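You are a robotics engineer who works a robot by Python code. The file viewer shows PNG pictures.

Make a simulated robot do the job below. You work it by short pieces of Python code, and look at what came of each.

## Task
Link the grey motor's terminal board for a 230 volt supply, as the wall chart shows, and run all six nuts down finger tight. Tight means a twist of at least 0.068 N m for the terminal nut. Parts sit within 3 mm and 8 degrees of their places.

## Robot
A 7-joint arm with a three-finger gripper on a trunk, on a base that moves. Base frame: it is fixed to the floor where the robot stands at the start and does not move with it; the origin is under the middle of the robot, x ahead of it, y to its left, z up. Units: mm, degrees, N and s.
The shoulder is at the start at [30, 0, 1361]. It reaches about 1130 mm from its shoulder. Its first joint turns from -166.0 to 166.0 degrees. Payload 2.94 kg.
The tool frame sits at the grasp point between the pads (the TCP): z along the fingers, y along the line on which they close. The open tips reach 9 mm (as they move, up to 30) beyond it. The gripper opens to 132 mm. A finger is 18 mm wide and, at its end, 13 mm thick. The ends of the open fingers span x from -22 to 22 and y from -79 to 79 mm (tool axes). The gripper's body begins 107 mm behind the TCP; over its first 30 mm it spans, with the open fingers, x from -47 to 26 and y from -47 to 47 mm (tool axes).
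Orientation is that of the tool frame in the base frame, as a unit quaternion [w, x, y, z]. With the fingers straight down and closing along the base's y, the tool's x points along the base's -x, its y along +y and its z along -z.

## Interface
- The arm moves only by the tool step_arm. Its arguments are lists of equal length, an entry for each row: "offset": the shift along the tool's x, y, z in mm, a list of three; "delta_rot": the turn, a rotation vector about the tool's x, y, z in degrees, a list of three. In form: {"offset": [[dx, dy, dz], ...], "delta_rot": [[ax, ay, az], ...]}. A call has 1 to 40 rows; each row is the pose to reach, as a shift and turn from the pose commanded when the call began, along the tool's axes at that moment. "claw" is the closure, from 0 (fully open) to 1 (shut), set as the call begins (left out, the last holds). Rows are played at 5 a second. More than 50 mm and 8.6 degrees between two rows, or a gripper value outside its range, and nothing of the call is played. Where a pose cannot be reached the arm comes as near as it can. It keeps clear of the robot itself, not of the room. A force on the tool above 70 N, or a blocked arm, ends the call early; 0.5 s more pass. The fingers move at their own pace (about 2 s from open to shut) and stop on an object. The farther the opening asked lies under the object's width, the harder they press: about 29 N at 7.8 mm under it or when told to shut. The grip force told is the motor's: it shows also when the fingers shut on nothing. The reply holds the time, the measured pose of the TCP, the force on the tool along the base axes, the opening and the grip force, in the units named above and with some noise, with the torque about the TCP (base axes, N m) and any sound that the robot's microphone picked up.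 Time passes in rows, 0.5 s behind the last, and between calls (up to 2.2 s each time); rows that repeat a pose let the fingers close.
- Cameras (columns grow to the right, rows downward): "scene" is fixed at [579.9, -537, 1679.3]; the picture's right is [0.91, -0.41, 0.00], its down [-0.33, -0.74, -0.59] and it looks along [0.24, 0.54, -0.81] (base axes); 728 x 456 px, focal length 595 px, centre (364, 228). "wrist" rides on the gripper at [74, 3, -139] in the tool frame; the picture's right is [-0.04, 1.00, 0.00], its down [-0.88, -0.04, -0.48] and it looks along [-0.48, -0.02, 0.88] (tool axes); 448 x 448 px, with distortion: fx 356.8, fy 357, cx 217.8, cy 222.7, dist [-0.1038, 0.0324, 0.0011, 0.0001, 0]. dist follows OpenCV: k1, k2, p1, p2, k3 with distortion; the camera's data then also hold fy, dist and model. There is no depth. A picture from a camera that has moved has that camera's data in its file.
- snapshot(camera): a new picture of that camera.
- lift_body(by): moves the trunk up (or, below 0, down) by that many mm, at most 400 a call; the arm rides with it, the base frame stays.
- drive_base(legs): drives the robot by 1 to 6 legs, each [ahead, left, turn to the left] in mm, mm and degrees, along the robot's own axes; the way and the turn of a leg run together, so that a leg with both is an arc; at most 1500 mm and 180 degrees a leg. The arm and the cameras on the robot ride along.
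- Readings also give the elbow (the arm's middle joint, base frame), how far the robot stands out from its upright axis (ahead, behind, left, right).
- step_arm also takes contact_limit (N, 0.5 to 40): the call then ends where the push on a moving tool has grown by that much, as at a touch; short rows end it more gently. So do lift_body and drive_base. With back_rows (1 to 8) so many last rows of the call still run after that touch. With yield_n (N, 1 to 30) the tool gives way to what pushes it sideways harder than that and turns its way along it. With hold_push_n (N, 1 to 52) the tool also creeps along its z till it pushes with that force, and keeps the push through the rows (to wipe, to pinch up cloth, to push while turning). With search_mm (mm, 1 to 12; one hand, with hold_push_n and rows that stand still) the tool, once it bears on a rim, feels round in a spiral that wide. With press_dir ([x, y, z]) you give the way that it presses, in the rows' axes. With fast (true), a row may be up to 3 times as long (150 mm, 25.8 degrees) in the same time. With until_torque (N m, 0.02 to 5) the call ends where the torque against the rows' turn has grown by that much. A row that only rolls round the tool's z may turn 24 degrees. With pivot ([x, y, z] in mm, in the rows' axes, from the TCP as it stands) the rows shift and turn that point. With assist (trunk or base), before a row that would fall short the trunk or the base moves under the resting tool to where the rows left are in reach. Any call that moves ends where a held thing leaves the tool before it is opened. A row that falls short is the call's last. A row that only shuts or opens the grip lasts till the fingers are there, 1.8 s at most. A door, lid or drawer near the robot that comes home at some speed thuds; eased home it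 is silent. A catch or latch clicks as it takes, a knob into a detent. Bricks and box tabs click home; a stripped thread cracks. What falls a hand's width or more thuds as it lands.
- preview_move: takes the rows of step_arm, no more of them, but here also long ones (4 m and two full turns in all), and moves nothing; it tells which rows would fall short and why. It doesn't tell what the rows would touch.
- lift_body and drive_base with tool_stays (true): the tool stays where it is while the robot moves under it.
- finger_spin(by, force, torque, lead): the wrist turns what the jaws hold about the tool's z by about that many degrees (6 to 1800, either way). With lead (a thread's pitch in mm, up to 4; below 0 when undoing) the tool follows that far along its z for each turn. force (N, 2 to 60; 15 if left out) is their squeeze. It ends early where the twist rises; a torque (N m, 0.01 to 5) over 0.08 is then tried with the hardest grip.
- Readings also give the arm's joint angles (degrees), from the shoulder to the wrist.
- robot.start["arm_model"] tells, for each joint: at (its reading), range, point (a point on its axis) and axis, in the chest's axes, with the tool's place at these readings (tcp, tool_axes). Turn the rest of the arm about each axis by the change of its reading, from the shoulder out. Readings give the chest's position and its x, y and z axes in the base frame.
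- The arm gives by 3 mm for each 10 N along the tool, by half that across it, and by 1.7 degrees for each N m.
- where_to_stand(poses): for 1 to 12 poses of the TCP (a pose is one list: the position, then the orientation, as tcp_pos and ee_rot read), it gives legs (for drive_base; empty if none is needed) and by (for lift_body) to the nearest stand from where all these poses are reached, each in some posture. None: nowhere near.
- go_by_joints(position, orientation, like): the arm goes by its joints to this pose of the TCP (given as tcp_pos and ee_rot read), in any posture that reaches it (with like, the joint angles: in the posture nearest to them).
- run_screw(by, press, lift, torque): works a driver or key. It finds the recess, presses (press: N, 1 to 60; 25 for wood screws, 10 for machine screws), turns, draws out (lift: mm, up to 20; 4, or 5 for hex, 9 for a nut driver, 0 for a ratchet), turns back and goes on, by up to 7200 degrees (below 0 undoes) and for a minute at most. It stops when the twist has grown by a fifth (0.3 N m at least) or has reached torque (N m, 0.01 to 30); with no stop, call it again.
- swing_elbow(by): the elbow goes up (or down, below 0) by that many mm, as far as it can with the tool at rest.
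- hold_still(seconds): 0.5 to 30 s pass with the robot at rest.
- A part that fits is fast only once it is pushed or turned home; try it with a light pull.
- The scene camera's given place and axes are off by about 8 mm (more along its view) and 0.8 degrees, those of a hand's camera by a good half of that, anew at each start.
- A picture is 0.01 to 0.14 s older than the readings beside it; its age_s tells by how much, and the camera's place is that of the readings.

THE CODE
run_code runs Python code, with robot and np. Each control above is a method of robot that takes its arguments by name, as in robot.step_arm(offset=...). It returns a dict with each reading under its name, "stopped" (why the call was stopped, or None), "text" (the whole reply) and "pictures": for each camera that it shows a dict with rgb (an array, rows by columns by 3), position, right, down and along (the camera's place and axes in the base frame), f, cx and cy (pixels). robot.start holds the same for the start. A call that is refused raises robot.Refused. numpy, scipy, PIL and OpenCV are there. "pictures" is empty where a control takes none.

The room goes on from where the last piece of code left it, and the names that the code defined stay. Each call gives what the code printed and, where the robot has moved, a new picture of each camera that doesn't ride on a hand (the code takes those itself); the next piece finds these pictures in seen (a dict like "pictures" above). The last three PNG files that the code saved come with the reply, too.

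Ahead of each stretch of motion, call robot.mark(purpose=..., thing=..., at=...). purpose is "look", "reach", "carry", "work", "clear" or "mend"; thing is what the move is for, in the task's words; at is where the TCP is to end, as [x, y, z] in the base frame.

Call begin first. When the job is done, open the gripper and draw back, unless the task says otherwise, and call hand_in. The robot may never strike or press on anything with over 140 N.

Request:
begin()

```text
The code runs in /workdir/runs/start0.
time_s: 0.0
tcp_pos: [495.7, 64.9, 1236.1]
ee_rot: [-0.001, 0.0, 1.0, -0.001]
wrist_force: [-0.4, 0.0, 0.2]
wrist_torque: [-0.01, -0.03, 0.02]
finger_gap: 132.1
grasp_force: 0.0
joint angles: [-7.8, 4.6, 18.9, 112.2, 0.0, 44.2, 7.8]
elbow: [175.6, 21.5, 1774.3]
trunk travel left (down, up): [-425.0, 115.0]
robot x, y, heading: [0.2, -1.9, 0.0]
stands out: [552.0, 270.0, 276.0, 270.0]
chest position: [5.2, 1.9, 1359.9]
chest axes: [[1.0, 0.0, -0.0037], [0.0, 1.0, -0.0014], [0.0037, 0.0014, 1.0]]
at 0 s; pictures: scene
```

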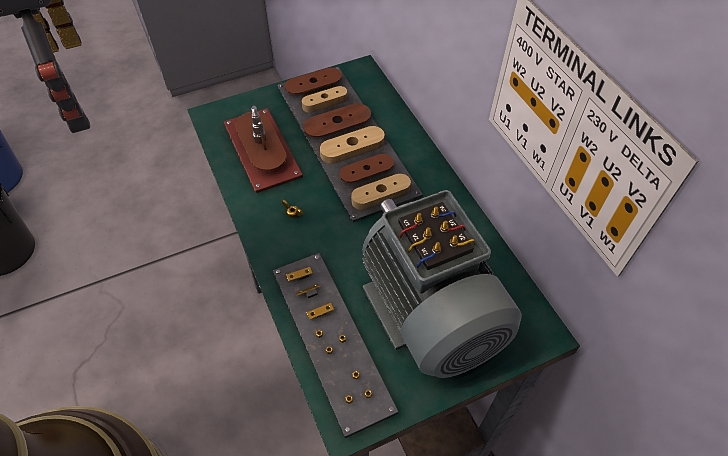

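```python
import numpy as np, cv2
from PIL import Image
st=robot.start
for k,v in st.items():
    if k!='pictures': print(k, v)
for k,p in st['pictures'].items():
    print(k,{a:b for a,b in p.items() if a!='rgb'})
im=st['pictures']['scene']['rgb']
def crop(im,x0,y0,x1,y1,s,name):
    c=cv2.resize(np.ascontiguousarray(im[y0:y1,x0:x1]),None,fx=s,fy=s,interpolation=cv2.INTER_CUBIC)
    Image.fromarray(c).save(name)
crop(im,370,180,510,300,7,'a.png')
crop(im,260,245,410,445,5,'b.png')
w=robot.snapshot(camera='wrist')
print({a:b for a,b in w['pictures']['wrist'].items() if a!='rgb'})
crop(w['pictures']['wrist']['rgb'],0,0,448,448,2,'c.png')
```

```text
stopped None
text time_s: 0.0
tcp_pos: [495.7, 64.9, 1236.1]
ee_rot: [-0.001, 0.0, 1.0, -0.001]
wrist_force: [-0.4, 0.0, 0.2]
wrist_torque: [-0.01, -0.03, 0.02]
finger_gap: 132.1
grasp_force: 0.0
joint angles: [-7.8, 4.6, 18.9, 112.2, 0.0, 44.2, 7.8]
elbow: [175.6, 21.5, 1774.3]
trunk travel left (down, up): [-425.0, 115.0]
robot x, y, heading: [0.2, -1.9, 0.0]
stands out: [552.0, 270.0, 276.0, 270.0]
chest position: [5.2, 1.9, 1359.9]
chest axes: [[1.0, 0.0, -0.0037], [0.0, 1.0, -0.0014], [0.0037, 0.0014, 1.0]]
time_s 0.0
tcp_pos [495.7, 64.9, 1236.1]
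ee_rot [-0.001, 0.0, 1.0, -0.001]
wrist_force [-0.4, 0.0, 0.2]
wrist_torque [-0.01, -0.03, 0.02]
finger_gap 132.1
grasp_force 0.0
joint angles [-7.8, 4.6, 18.9, 112.2, 0.0, 44.2, 7.8]
elbow [175.6, 21.5, 1774.3]
trunk travel left (down, up) [-425.0, 115.0]
robot x, y, heading [0.2, -1.9, 0.0]
stands out [552.0, 270.0, 276.0, 270.0]
chest position [5.2, 1.9, 1359.9]
chest axes [[1.0, 0.0, -0.0037], [0.0, 1.0, -0.0014], [0.0037, 0.0014, 1.0]]
arm_model {'at': [-7.76, 4.58, 18.92, 112.16, 0.0, 44.17, 7.76], 'range': [[-164.0, 164.0], [-84.0, 118.0], [-26.0, 95.0], [2.0, 147.0], [-164.0, 164.0], [-115.0, 115.0], [-172.0, 172.0]], 'point': [[25.6, -1.6, -176.8], [24.9, -1.9, 1.2], [41.8, 0.2, 224.1], [167.2, 17.1, 413.1], [288.4, 33.7, 348.1], [483.5, 60.5, 148.1], [484.0, 60.6, 78.1]], 'axis': [[0.0037, 0.0014, -1.0], [-0.135, 0.9908, 0.0009], [-0.135, 0.9908, 0.0009], [-0.135, 0.9908, 0.0009], [0.6951, 0.0953, -0.7126], [-0.135, 0.9908, 0.0009], [0.0064, 0.0017, -1.0]], 'slides': [False, False, False, False, False, False, False], 'tcp': [485.2, 60.9, -119.9], 'tool_axes': [[-1.0, -0.0001, -0.0064], [-0.0001, 1.0, 0.0017], [0.0064, 0.0017, -1.0]]}
scene {'position': array([ 579.9, -537. , 1679.3]), 'right': array([ 0.9143, -0.4051,  0.    ]), 'down': array([-0.3279, -0.7401, -0.5871]), 'along': array([ 0.2378,  0.5368, -0.8095]), 'f': 595.0, 'cx': 364.0, 'cy': 228.0, 'age_s': 0.063}
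wrist {'position': array([ 420.4,   67.9, 1374.9]), 'right': array([ 4.330e-02,  9.991e-01, -4.000e-04]), 'down': array([ 0.8803, -0.038 ,  0.473 ]), 'along': array([ 0.4726, -0.0207, -0.8811]), 'f': 356.8, 'cx': 217.8, 'cy': 222.7, 'fy': 357.0, 'dist': array([-1.038e-01,  3.240e-02,  1.100e-03,  1.000e-04,  0.000e+00]), 'model': 'radial', 'age_s': 0.022}
{'position': array([ 420.4,   67.9, 1374.9]), 'right': array([ 4.330e-02,  9.991e-01, -4.000e-04]), 'down': array([ 0.8803, -0.038 ,  0.473 ]), 'along': array([ 0.4726, -0.0207, -0.8811]), 'f': 356.8, 'cx': 217.8, 'cy': 222.7, 'fy': 357.0, 'dist': array([-1.038e-01,  3.240e-02,  1.100e-03,  1.000e-04,  0.000e+00]), 'model': 'radial', 'age_s': 0.022}
at 0 s; pictures: a.png, b.png, c.png
```

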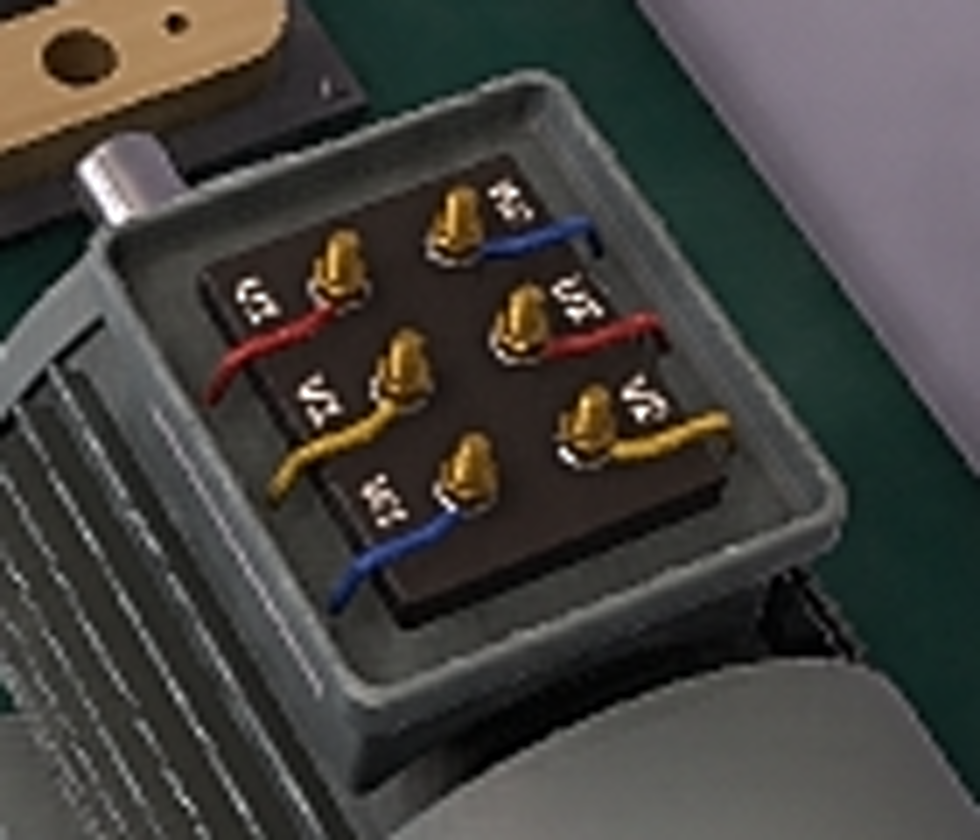

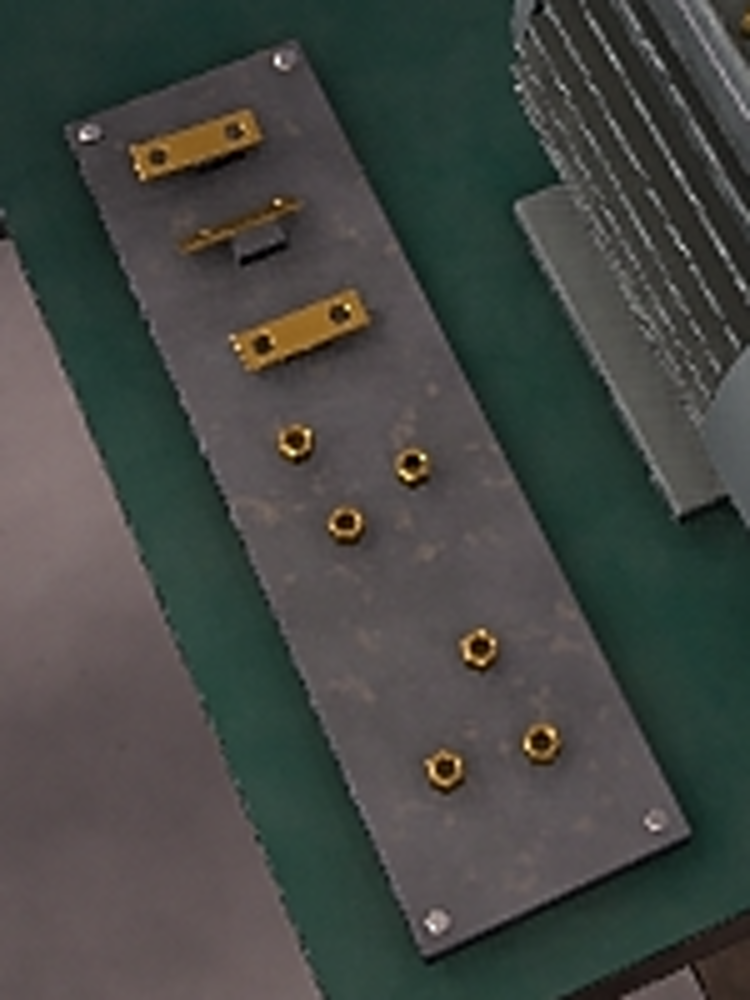

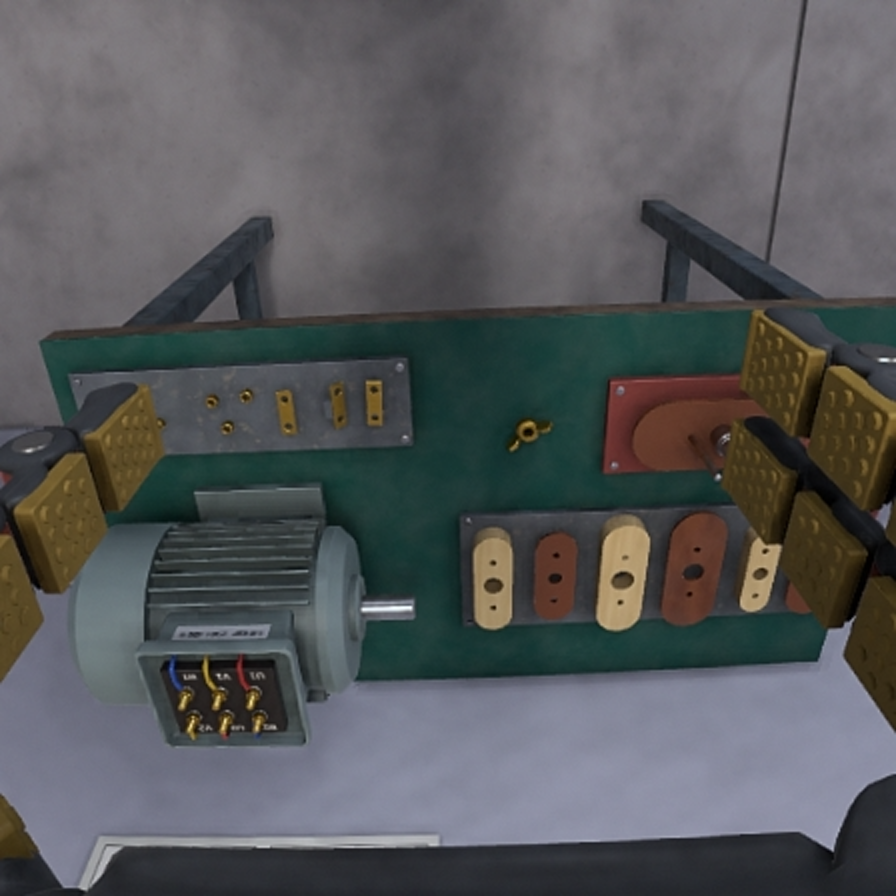

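```python
from scipy.spatial.transform import Rotation as Rot
from scipy.optimize import least_squares
S0=st['pictures']['scene']; W0=w['pictures']['wrist']
def camR(p):
    R=np.array([p['right'],p['down'],p['along']],float)
    u,_,vt=np.linalg.svd(R); return u@vt
def Kof(p): return np.array([[p['f'],0,p['cx']],[0,p.get('fy',p['f']),p['cy']],[0,0,1.]])
def Dof(p): return np.array(p.get('dist',np.zeros(5)),float)
def ray(p,uv):
    n=cv2.undistortPoints(np.array([[uv]],float),Kof(p),Dof(p))[0,0]
    d=camR(p).T@np.array([n[0],n[1],1.]); return np.array(p['position'],float),d/np.linalg.norm(d)
def proj(p,X):
    X=np.atleast_2d(np.array(X,float)); Xc=(X-p['position'])@camR(p).T
    uv,_=cv2.projectPoints(Xc,np.zeros(3),np.zeros(3),Kof(p),Dof(p)); return uv[:,0]
def onz(p,uv,z):
    o,d=ray(p,uv); return o+d*(z-o[2])/d[2]
def tri(obs):
    A=np.zeros((3,3));b=np.zeros(3)
    rs=[ray(p,uv) for p,uv in obs]
    for o,d in rs:
        M=np.eye(3)-np.outer(d,d);A+=M;b+=M@o
    X=np.linalg.solve(A,b)
    return X,[round(float(np.linalg.norm(np.cross(X-o,d))),2) for o,d in rs]
np.set_printoptions(precision=2,suppress=True)
crop(W0['rgb'],70,170,220,235,8,'a.png')
crop(W0['rgb'],60,300,170,385,9,'b.png')
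crop(S0['rgb'],275,255,345,325,14,'c.png')
```

```text
at 0 s; pictures: a.png, b.png, c.png
```

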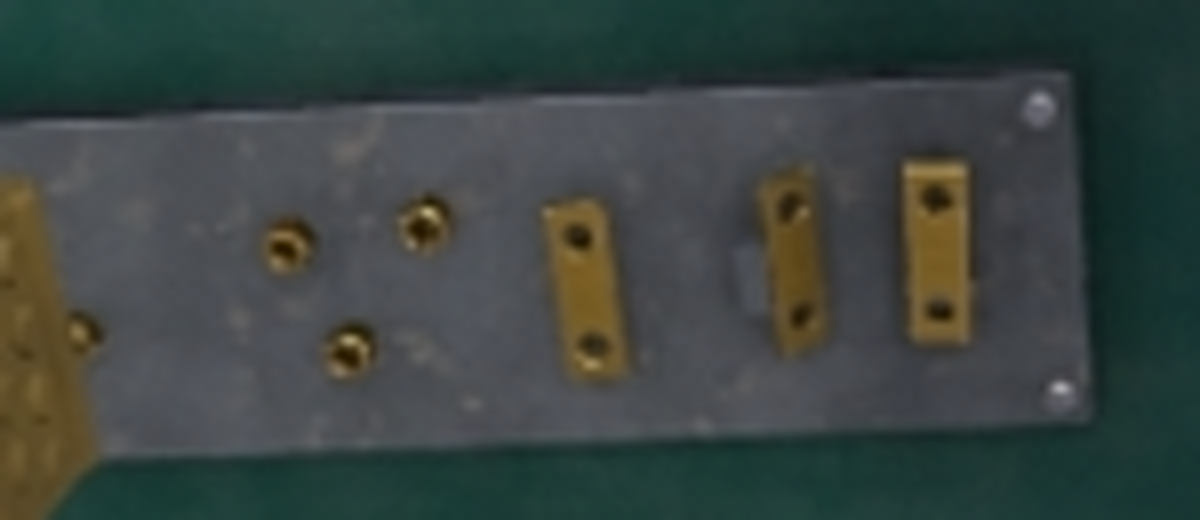

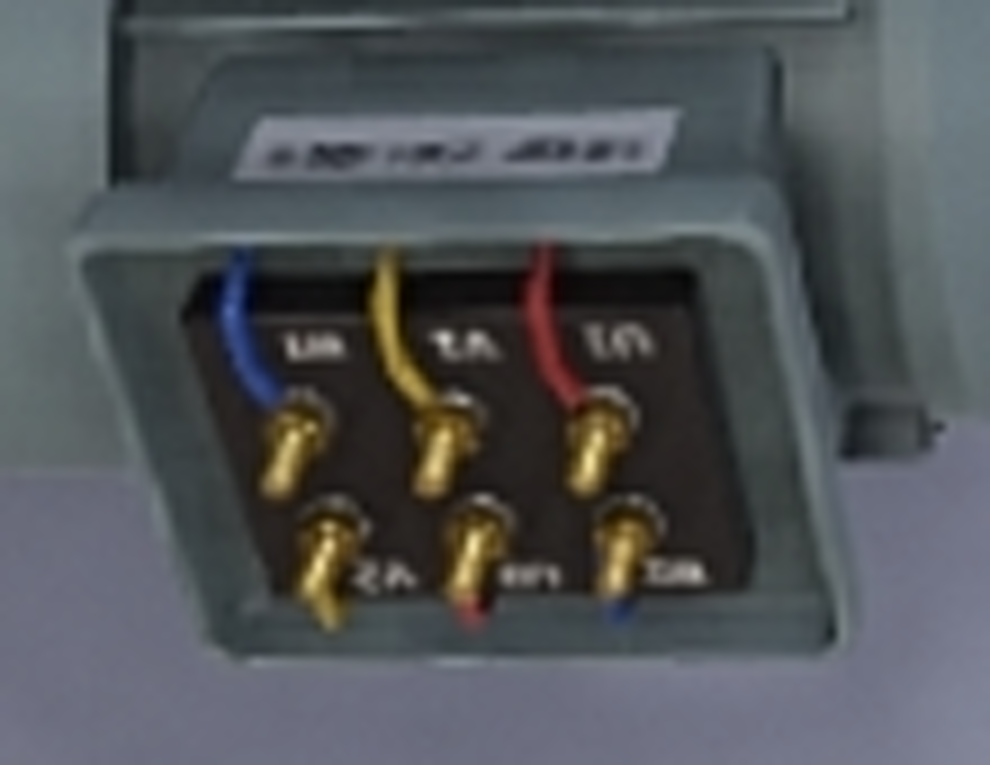

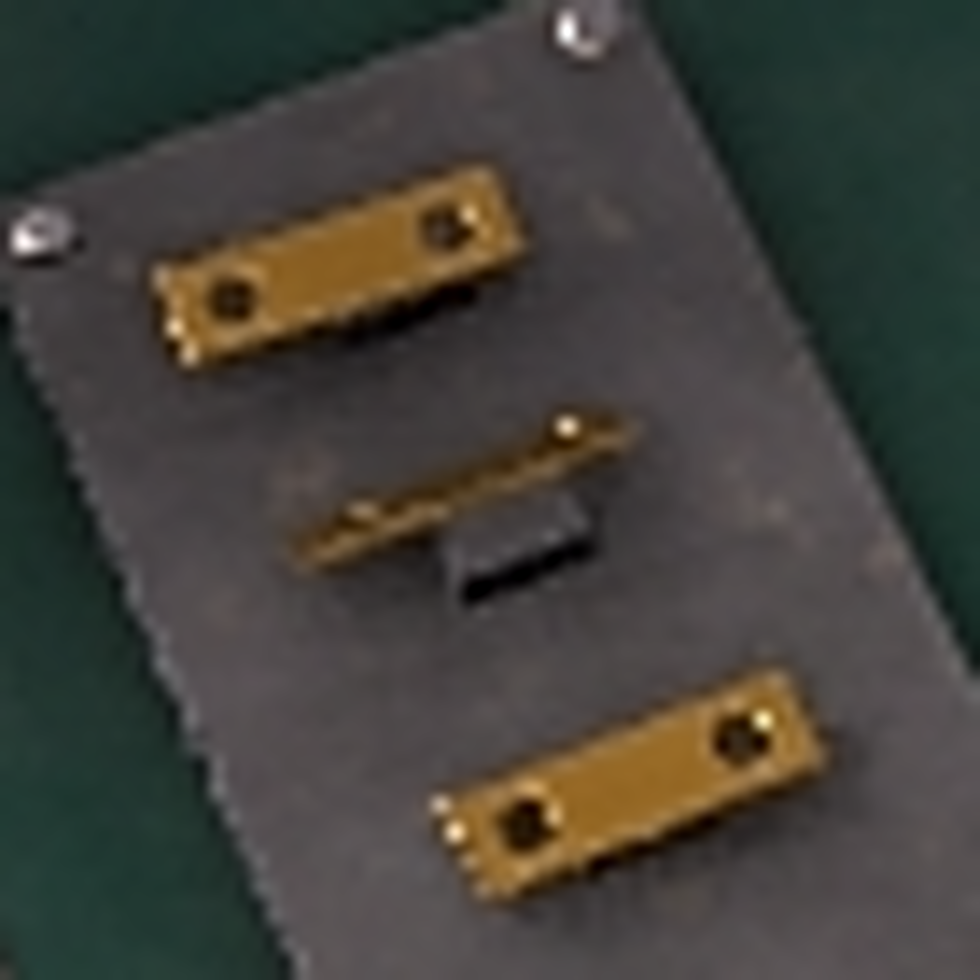

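```python
def P(x0,y0,s): return lambda X,Y:(x0+(X+.5)/s-.5,y0+(Y+.5)/s-.5)
s1=P(275,255,14); w1=P(70,170,8); s2=P(370,180,7); w2=P(60,300,9); s3=P(260,245,5)
pts={'A1':(s1(232,300),w1(936,198)),'A2':(s1(445,228),w1(939,310)),'C1':(s1(524,822),w1(578,237)),'C2':(s1(740,740),w1(593,347)),
'B1':(s1(365,520),w1(793,205)),'B2':(s1(565,440),w1(801,316)),
'scr1':(s1(42,232),w1(1039,107)),'scr2':(s1(585,28),w1(1061,395)),
'n1':(s3(296,440),w1(425,228)),'n2':(s3(412,464),w1(349,353)),'n3':(s3(346,522),w1(287,249)),
'U1':(s2(345,238),w2(583,483)),'V1':(s2(408,337),w2(430,485)),'W1':(s2(475,440),w2(277,485)),
'W2':(s2(462,193),w2(614,588)),'U2':(s2(530,290),w2(463,590)),'V2':(s2(595,393),w2(312,592))}
T0={}
for k,(a,b) in pts.items():
    X,e=tri([(S0,a),(W0,b)]);T0[k]=X;print(k,X,e)
for k,uv in {'n4':s3(479,647),'n5':s3(541,741),'n6':s3(445,768)}.items():
    T0[k]=onz(S0,uv,T0['n1'][2]);print(k,T0[k])
print(robot.start['arm_model'])
```

```text
A1 [677.46   3.29 795.25] [5.5, 5.5]
A2 [705.03   1.83 795.74] [5.72, 5.72]
C1 [684.29 -78.23 793.95] [5.94, 5.94]
C2 [711.88 -78.64 794.08] [5.91, 5.91]
B1 [681.46 -29.5  788.96] [6.5, 6.5]
B2 [707.83 -30.26 791.3 ] [6.25, 6.25]
scr1 [659.89  27.04 787.67] [5.52, 5.52]
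scr2 [732.95  27.64 786.87] [6.15, 6.15]
n1 [ 682.16 -113.83  790.23] [6.04, 6.04]
n2 [ 713.38 -137.12  789.76] [6.32, 6.32]
n3 [ 686.29 -146.89  789.45] [6.15, 6.15]
U1 [859.08 -95.05 991.3 ] [6.89, 6.89]
V1 [ 859.33 -122.56  991.11] [6.86, 6.86]
W1 [ 859.73 -150.38  990.71] [7.06, 7.06]
W2 [886.77 -94.5  991.1 ] [7.01, 7.01]
U2 [ 887.54 -122.34  990.83] [7.22, 7.22]
V2 [ 887.19 -150.29  991.1 ] [6.99, 6.99]
n4 [ 714.29 -200.38  790.23]
n5 [ 719.68 -235.91  790.23]
n6 [ 689.37 -231.77  790.23]
{'at': [-7.76, 4.58, 18.92, 112.16, 0.0, 44.17, 7.76], 'range': [[-164.0, 164.0], [-84.0, 118.0], [-26.0, 95.0], [2.0, 147.0], [-164.0, 164.0], [-115.0, 115.0], [-172.0, 172.0]], 'point': [[25.6, -1.6, -176.8], [24.9, -1.9, 1.2], [41.8, 0.2, 224.1], [167.2, 17.1, 413.1], [288.4, 33.7, 348.1], [483.5, 60.5, 148.1], [484.0, 60.6, 78.1]], 'axis': [[0.0037, 0.0014, -1.0], [-0.135, 0.9908, 0.0009], [-0.135, 0.9908, 0.0009], [-0.135, 0.9908, 0.0009], [0.6951, 0.0953, -0.7126], [-0.135, 0.9908, 0.0009], [0.0064, 0.0017, -1.0]], 'slides': [False, False, False, False, False, False, False], 'tcp': [485.2, 60.9, -119.9], 'tool_axes': [[-1.0, -0.0001, -0.0064], [-0.0001, 1.0, 0.0017], [0.0064, 0.0017, -1.0]]}
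at 0 s; pictures: none, as the robot has not moved
```

```python
q=[0,0,1,0]
poses=[[690,0,815]+q,[690,-235,815]+q,[887,-150,1000]+q,[887,-95,1060]+q,[860,-95,1000]+q]
r=robot.where_to_stand(poses=poses);print(r['text'])
# table edges etc
for uv in [(188,110),(578,348),(372,55),(330,455),(258,290)]:
    print(uv,onz(S0,uv,783))
for uv in [(21,170),(200,157),(440,150)]:
    print(uv,onz(W0,uv,783))
for uv in [(130,112),(330,105)]:
    print('foot',uv,onz(W0,uv,20))
crop(W0['rgb'],330,130,448,400,4,'a.png')
crop(S0['rgb'],0,0,130,150,6,'b.png')
crop(S0['rgb'],480,0,710,280,4,'c.png')
```

```text
legs: [[225.0, 0.0, 0.0]]
by: 0.0
(188, 110) [621.81 501.98 783.  ]
(578, 348) [1063.36 -303.4   783.  ]
(372, 55) [1064.61  510.48  783.  ]
(330, 455) [ 632.34 -296.27  783.  ]
(258, 290) [621.87  10.49 783.  ]
(21, 170) [ 614.86 -295.14  783.  ]
(200, 157) [608.43  28.91 783.  ]
(440, 150) [609.13 451.59 783.  ]
foot (130, 112) [ 662.33 -272.49   20.  ]
foot (330, 105) [667.25 475.6   20.  ]
at 0 s; pictures: scene, a.png, b.png, c.png
```

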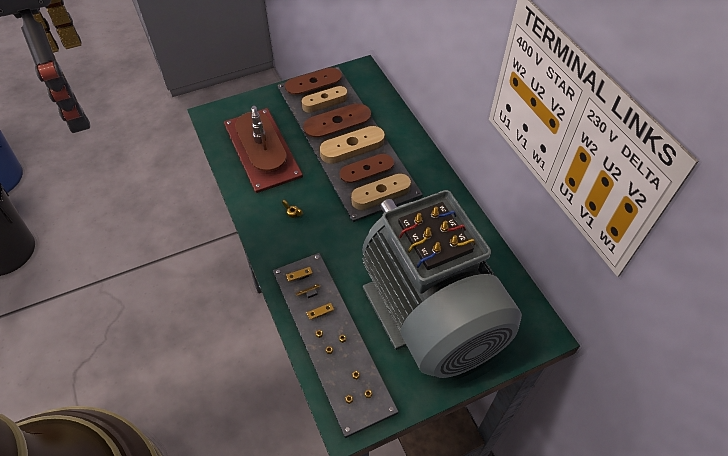

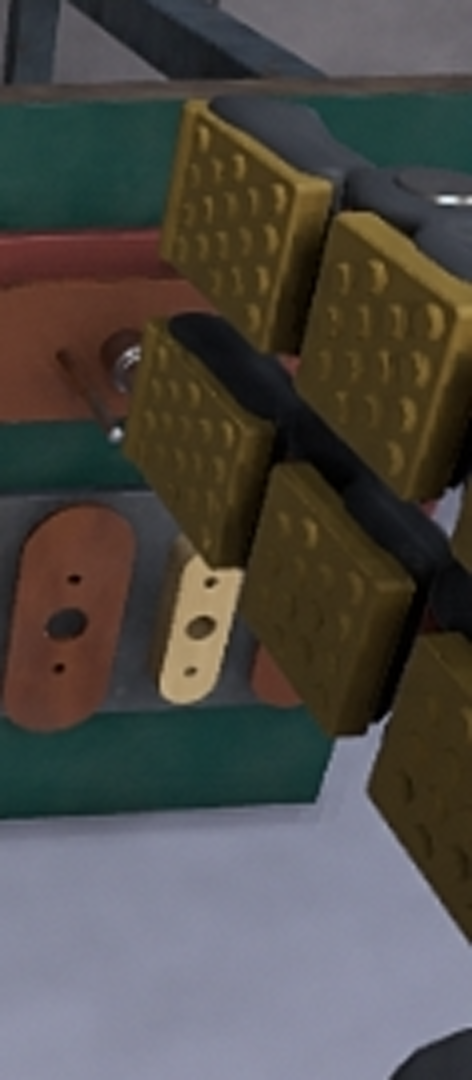

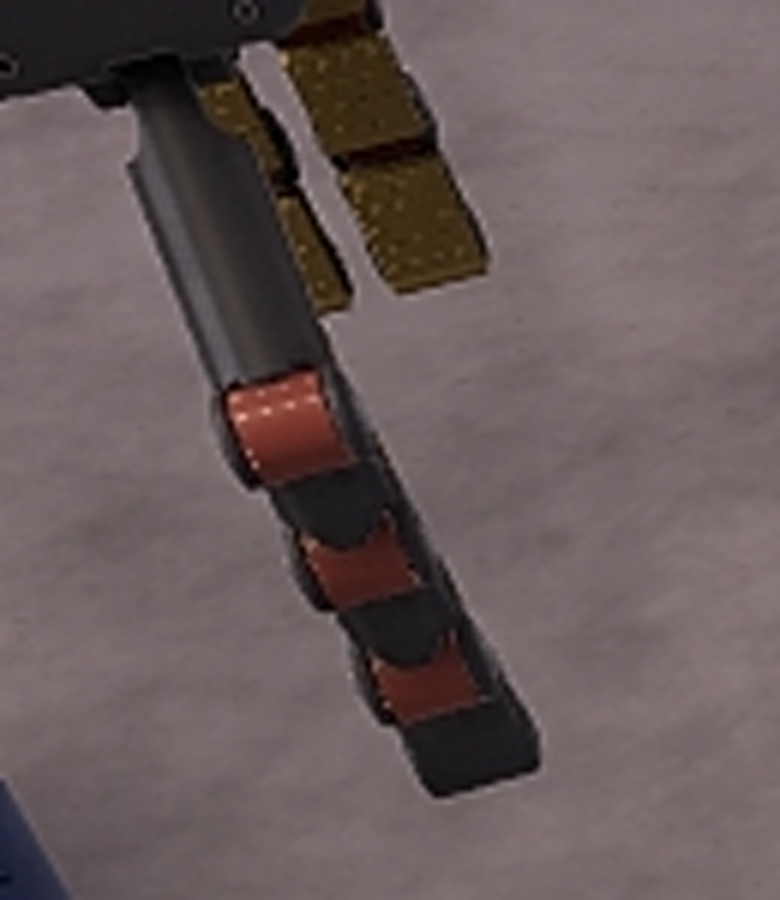

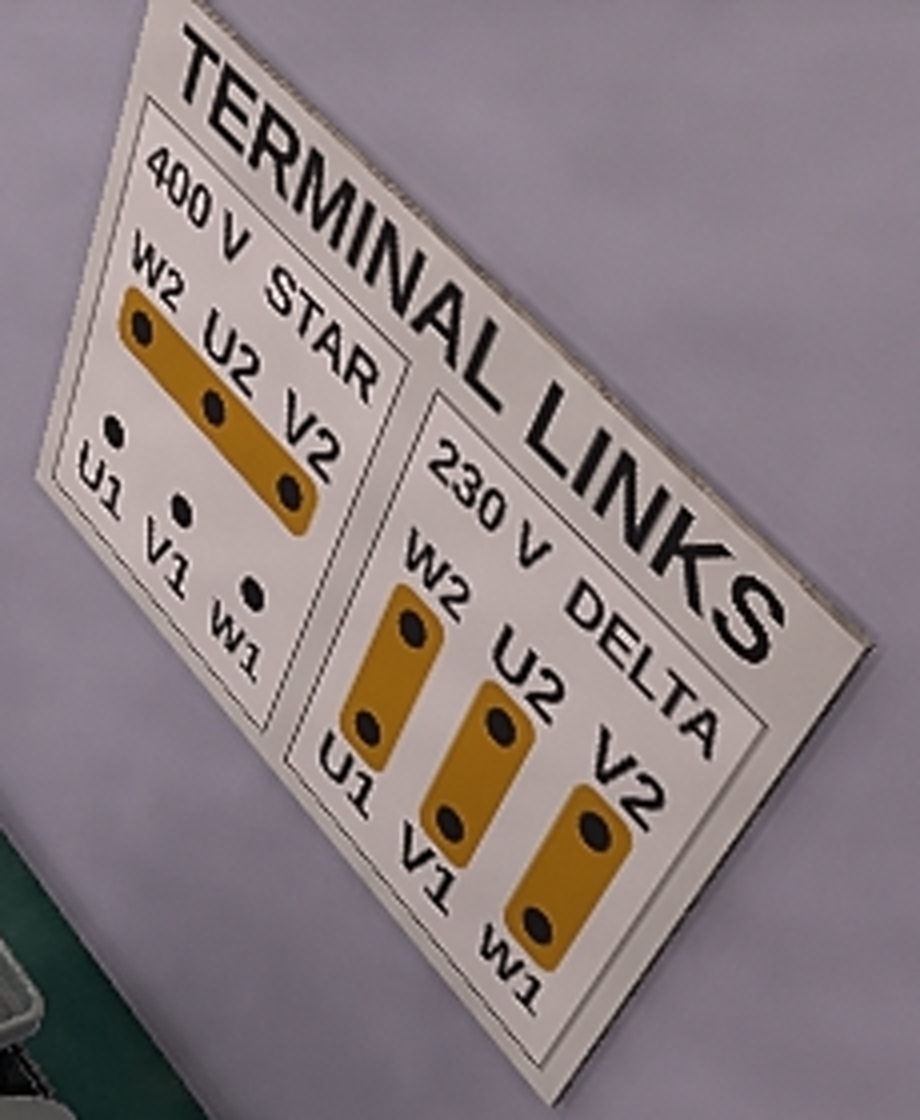

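```python
LOG=[]  # wrist pictures with readings
def snap(name=None,s=2):
    r=robot.snapshot(camera='wrist'); p=r['pictures']['wrist']
    p['tcp']=np.array(r['tcp_pos']) if 'tcp_pos' in r else None
    p['rot']=np.array(r['ee_rot']) if 'ee_rot' in r else None
    p['gap']=r.get('finger_gap')
    LOG.append(p)
    if name: crop(p['rgb'],0,0,448,448,s,name)
    return p
robot.mark(purpose='reach',thing='links on the tray',at=[716,-15,1236])
r=robot.drive_base(legs=[[220,-80,0]]);print(r['text'])
W1=snap('a.png');print({a:b for a,b in W1.items() if a!='rgb'})
print(robot.snapshot(camera='wrist').keys())
```

```text
time_s: 2.9
tcp_pos: [713.9, -15.4, 1234.2]
ee_rot: [-0.002, 0.001, 1.0, -0.001]
wrist_force: [0.1, 0.4, -0.3]
wrist_torque: [-0.03, 0.02, 0.01]
finger_gap: 132.1
grasp_force: 0.1
joint angles: [-7.8, 4.7, 18.9, 112.0, -0.1, 44.3, 7.8]
elbow: [393.6, -56.7, 1776.4]
trunk travel left (down, up): [-425.0, 115.0]
robot x, y, heading: [221.7, -76.5, -0.3]
stands out: [553.0, 284.0, 276.0, 270.0]
chest position: [225.1, -77.5, 1359.1]
chest axes: [[1.0, -0.0025, -0.0041], [0.0025, 1.0, -0.0013], [0.0041, 0.0013, 1.0]]
{'position': array([ 642.3,  -12.3, 1375. ]), 'right': array([ 0.05,  1.  , -0.  ]), 'down': array([ 0.88, -0.04,  0.47]), 'along': array([ 0.47, -0.02, -0.88]), 'f': 356.8, 'cx': 217.8, 'cy': 222.7, 'fy': 357.0, 'dist': array([-0.1 ,  0.03,  0.  ,  0.  ,  0.  ]), 'model': 'radial', 'age_s': 0.034, 'tcp': None, 'rot': None, 'gap': None}
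dict_keys(['stopped', 'text', 'taken', 'pictures'])
at 3 s; pictures: scene, a.png
```

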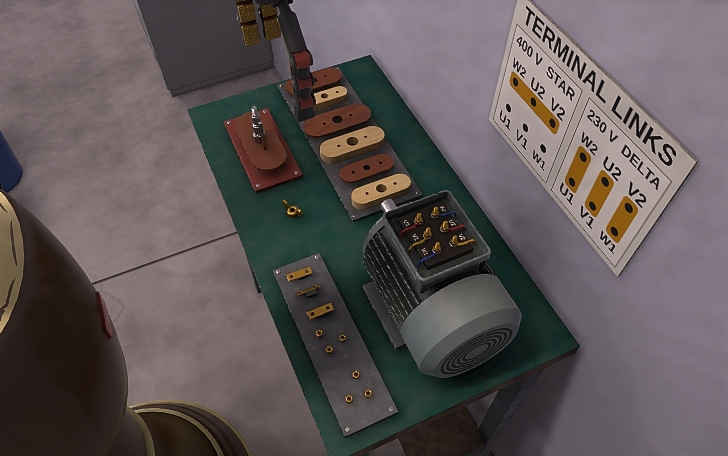

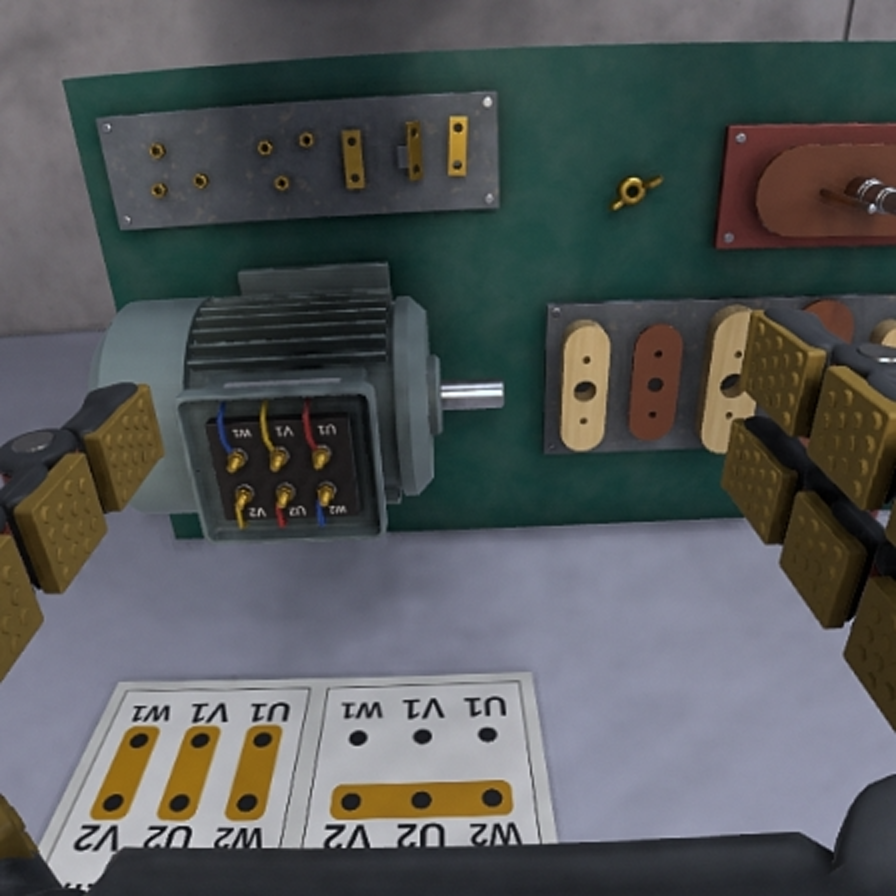

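```python
def q2R(q): return Rot.from_quat([q[1],q[2],q[3],q[0]]).as_matrix()
def R2q(R):
    x,y,z,w_=Rot.from_matrix(R).as_quat(); return [w_,x,y,z]
RD=np.diag([-1.,1,-1])
def Rz(a): return Rot.from_euler('z',a,degrees=True).as_matrix()
def Rx(a): return Rot.from_euler('x',a,degrees=True).as_matrix()
def Ry(a): return Rot.from_euler('y',a,degrees=True).as_matrix()
last=r
def cur(): return np.array(last['tcp_pos'],float), q2R(last['ee_rot'])
def brief(r):
    print('t',r.get('time_s'),'tcp',r.get('tcp_pos'),'q',r.get('ee_rot'),'F',r.get('wrist_force'),'T',r.get('wrist_torque'),'gap',r.get('finger_gap'),'gf',r.get('grasp_force'),'stop',r.get('stopped'))
    ex=[l for l in r['text'].split('\n') if l.split(':')[0] not in ('time_s','tcp_pos','ee_rot','wrist_force','wrist_torque','finger_gap','grasp_force','joint angles','elbow','trunk travel left (down, up)','robot x, y, heading','stands out','chest position','chest axes')]
    if ex: print('   ',' | '.join(ex))
def rows_for(way,step=35.,astep=6.,minrows=1,smooth=True):
    # way: list of (pos,R); smooth path through them
    from scipy.spatial.transform import Slerp
    p0,R0=cur()
    ps=[p0]+[np.array(p,float) for p,_ in way]; Rs=[R0]
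    for _,R in way: Rs.append(Rs[-1] if R is None else R)
    seg=[max(np.linalg.norm(ps[i+1]-ps[i])/step,np.degrees(Rot.from_matrix(Rs[i].T@Rs[i+1]).magnitude())/astep,1e-3) for i in range(len(way))]
    cum=np.r_[0,np.cumsum(seg)]; L=cum[-1]
    n=max(minrows,int(np.ceil(L*(1.3 if smooth and L>2 else 1))))
    t=np.arange(1,n+1)/n
    if smooth and L>2: t=0.45*t+0.55*(t*t*(3-2*t))
    s=np.clip(t*L,0,L); sl=Slerp(cum,Rot.from_matrix(np.array(Rs)))
    off=[];dr=[]
    for si in s:
        p=np.array([np.interp(si,cum,[q_[k] for q_ in ps]) for k in range(3)])
        off.append([float(v) for v in R0.T@(p-p0)])
        dr.append([float(v) for v in np.degrees(Rot.from_matrix(R0.T@sl(si).as_matrix()).as_rotvec())])
    return off,dr
def move(way,claw=None,step=35.,astep=6.,minrows=1,hold=0,quiet=False,**kw):
    global last
    off,dr=rows_for(way,step,astep,minrows)
    off+= [off[-1]]*hold; dr+=[dr[-1]]*hold
    if claw is not None: kw['claw']=claw
    last=robot.step_arm(offset=off,delta_rot=dr,**kw)
    if not quiet: brief(last)
    return last
def snap(name=None,s=2):
    p=robot.snapshot(camera='wrist')['pictures']['wrist']
    p['tcp']=np.array(last['tcp_pos']);p['rot']=np.array(last['ee_rot']);p['gap']=last['finger_gap']
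    LOG.append(p)
    if name: crop(p['rgb'],0,0,448,448,s,name)
    return p
W1['tcp']=np.array(r['tcp_pos']);W1['rot']=np.array(r['ee_rot'])
W0['tcp']=np.array(st['tcp_pos']);W0['rot']=np.array(st['ee_rot'])
robot.mark(purpose='reach',thing='first link',at=[691,0,900])
move([([700,-5,1050],RD)],claw=0.8,step=25)
W2=snap('a.png')
move([([691,0,900],RD)])
W3=snap('b.png')
print(W2['position'],W3['position'])
```

```text
t 6.0 tcp [701.2, -4.7, 1052.4] q [0.0, -0.001, 1.0, 0.001] F [0.0, -0.7, -0.2] T [0.01, 0.04, -0.02] gap 26.5 gf 0.0 stop None
    joints allow a turn about the tool's z of: [160.0, -180.0]
t 7.9 tcp [691.5, -0.5, 900.6] q [0.0, -0.002, 1.0, 0.001] F [0.1, 0.0, -0.2] T [0.02, 0.01, 0.02] gap 26.5 gf 0.1 stop None
    joints allow a turn about the tool's z of: [160.0, -180.0]
[ 625.9   -1.7 1191.1] [ 616.3    3.  1039.8]
at 8 s; pictures: scene, a.png, b.png
```

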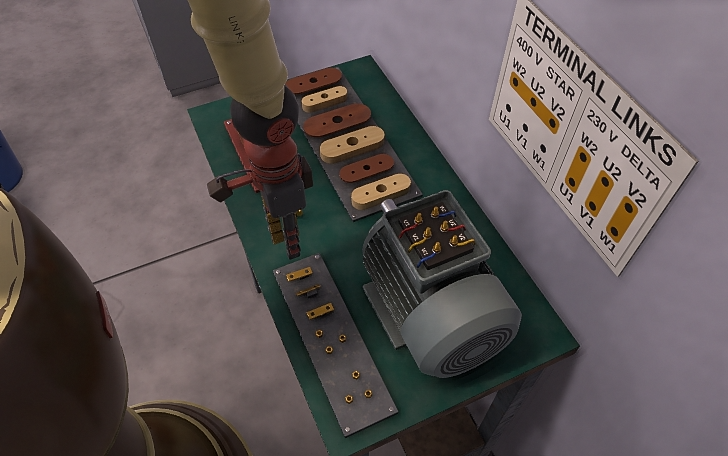

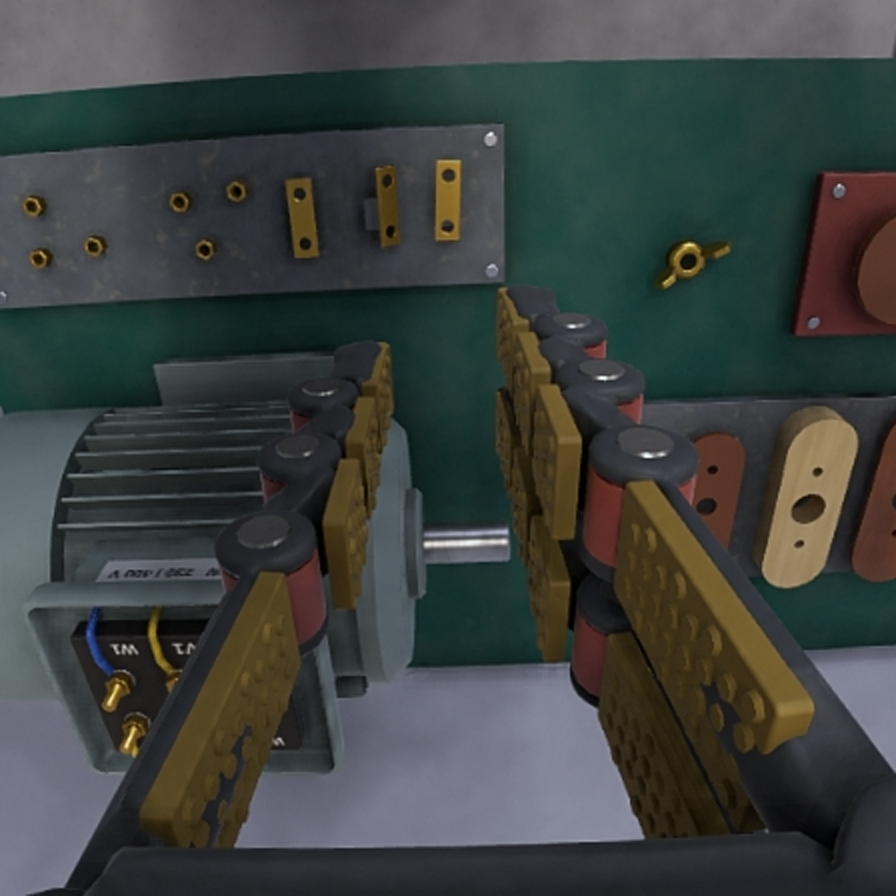

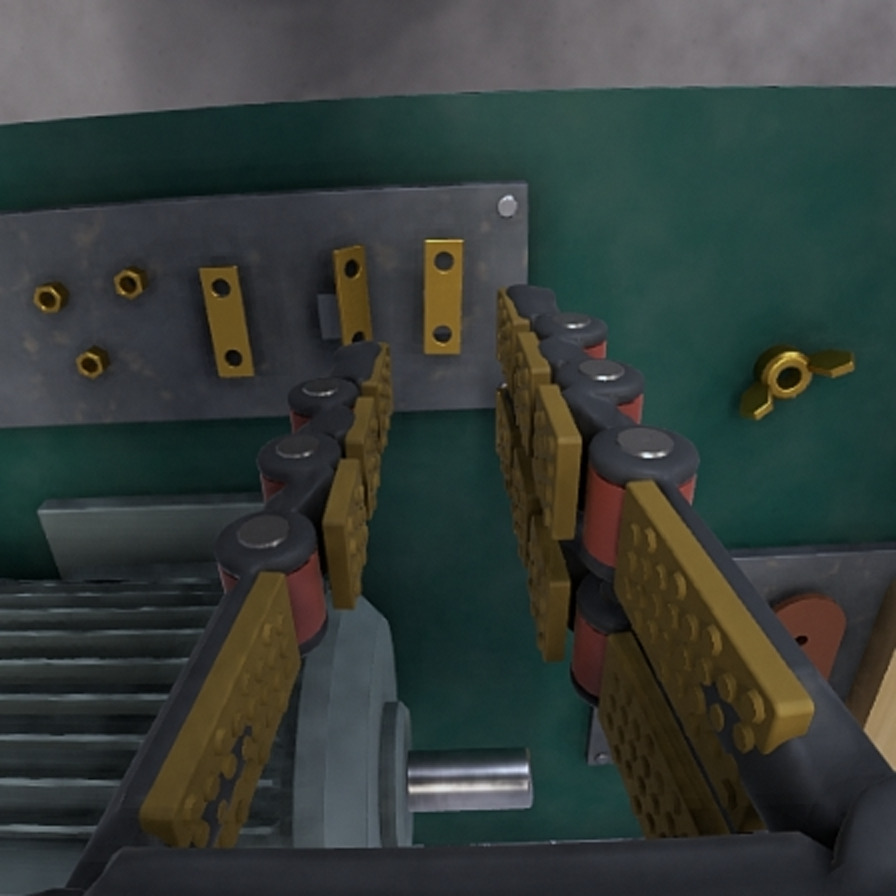

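```python
crop(W3['rgb'],90,105,290,225,6,'a.png')
crop(W3['rgb'],160,130,320,290,6,'b.png')
crop(seen['scene']['rgb'],240,170,340,290,9,'c.png')
S3=seen['scene']
```

```text
at 8 s; pictures: a.png, b.png, c.png
```

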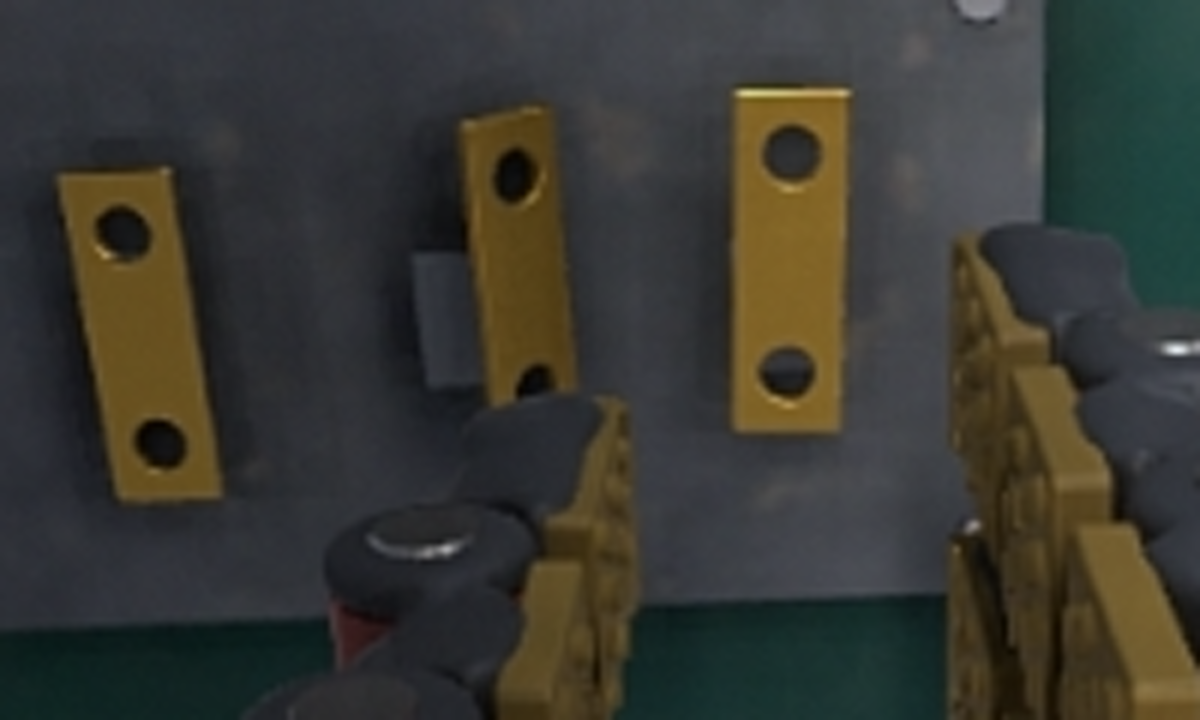

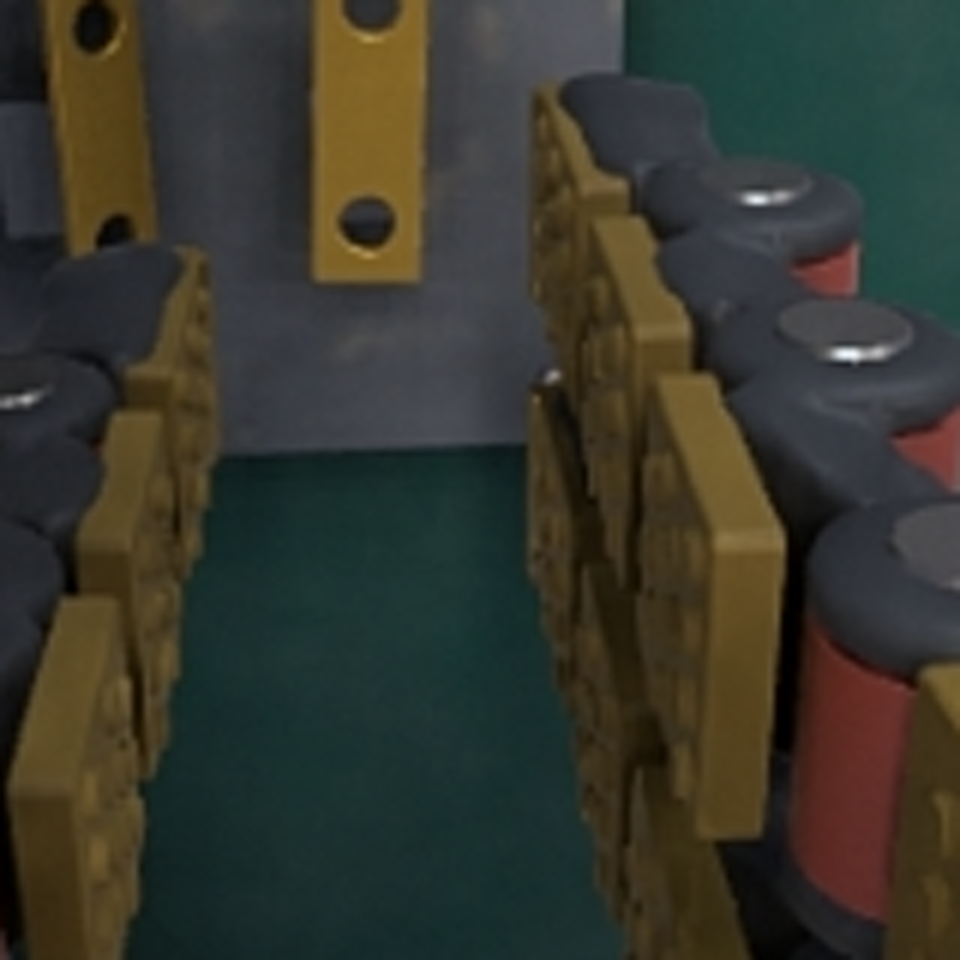

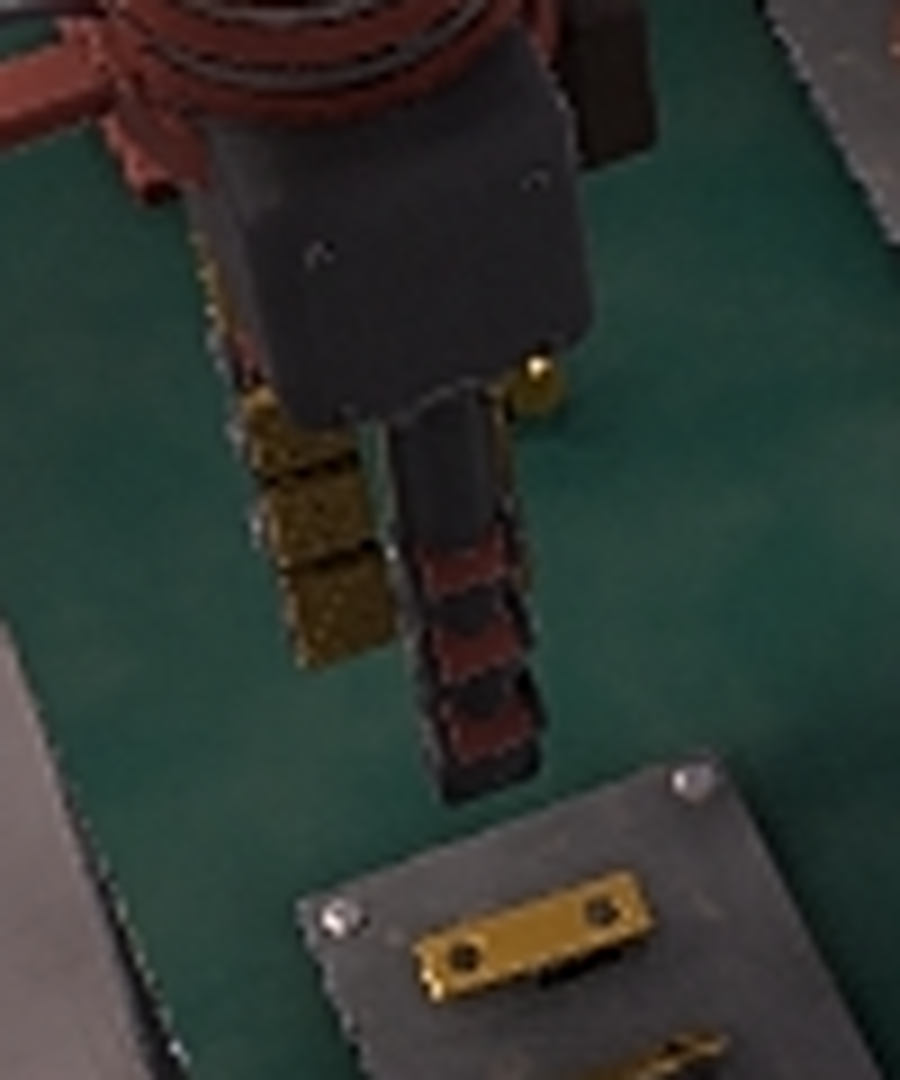

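```python
np.set_printoptions(precision=4,suppress=True)
for p in (W0,W1,W2,W3,snap(),snap()):
    R=q2R(p['rot']);print(R.T@(p['position']-p['tcp']),R.T@p['along'],R.T@p['right'],p['position'],p['along'])
np.set_printoptions(precision=2,suppress=True)
def avgsnap(n=6):
    ps=[robot.snapshot(camera='wrist')['pictures']['wrist'] for _ in range(n)]
    p=dict(ps[0]); p['rgb']=np.mean([q['rgb'].astype(np.float32) for q in ps],0).round().astype(np.uint8)
    for k in ('position','right','down','along'): p[k]=np.mean([q[k] for q in ps],0)
    p['tcp']=np.array(last['tcp_pos']);p['rot']=np.array(last['ee_rot']);p['gap']=last['finger_gap']
    print('pos sd',np.std([q['position'] for q in ps],0),'img sd',np.std([q['rgb'].astype(float) for q in ps],0).mean())
    return p
W3=avgsnap()
def cropg(im,x0,y0,x1,y1,s,name,g=0.7):
    c=cv2.resize(np.ascontiguousarray(im[y0:y1,x0:x1]).astype(np.float32),None,fx=s,fy=s,interpolation=cv2.INTER_CUBIC)
    c=(np.clip(c/255,0,1)**g*255).astype(np.uint8)
    if name: Image.fromarray(c).save(name)
    return c
cropg(W3['rgb'],235,135,305,245,10,'a.png')
cropg(W3['rgb'],150,160,220,240,12,'b.png')
```

```text
[  75.5775    2.7225 -138.6548] [-0.4744 -0.0189  0.8802] [-0.0433  0.9991 -0.0017] [ 420.4   67.9 1374.9] [ 0.4726 -0.0207 -0.8811]
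[  72.1684    2.6749 -140.5182] [-0.4768 -0.02    0.8787] [-0.044   0.999  -0.0012] [ 642.3  -12.3 1375. ] [ 0.4732 -0.0227 -0.8806]
[  75.2936    3.428  -138.6936] [-0.478  -0.0221  0.8781] [-0.0414  0.9992  0.0027] [ 625.9   -1.7 1191.1] [ 0.478  -0.0194 -0.8781]
[  75.1848    4.0792 -139.1924] [-0.4768 -0.0244  0.8787] [-0.0445  0.999   0.0036] [ 616.3    3.  1039.8] [ 0.4769 -0.0207 -0.8787]
[  75.1848    4.0792 -139.1924] [-0.4768 -0.0244  0.8787] [-0.0445  0.999   0.0036] [ 616.3    3.  1039.8] [ 0.4769 -0.0207 -0.8787]
[  75.1848    4.0792 -139.1924] [-0.4768 -0.0244  0.8787] [-0.0445  0.999   0.0036] [ 616.3    3.  1039.8] [ 0.4769 -0.0207 -0.8787]
pos sd [0. 0. 0.] img sd 3.6469546058399884
at 8 s; pictures: a.png, b.png
```

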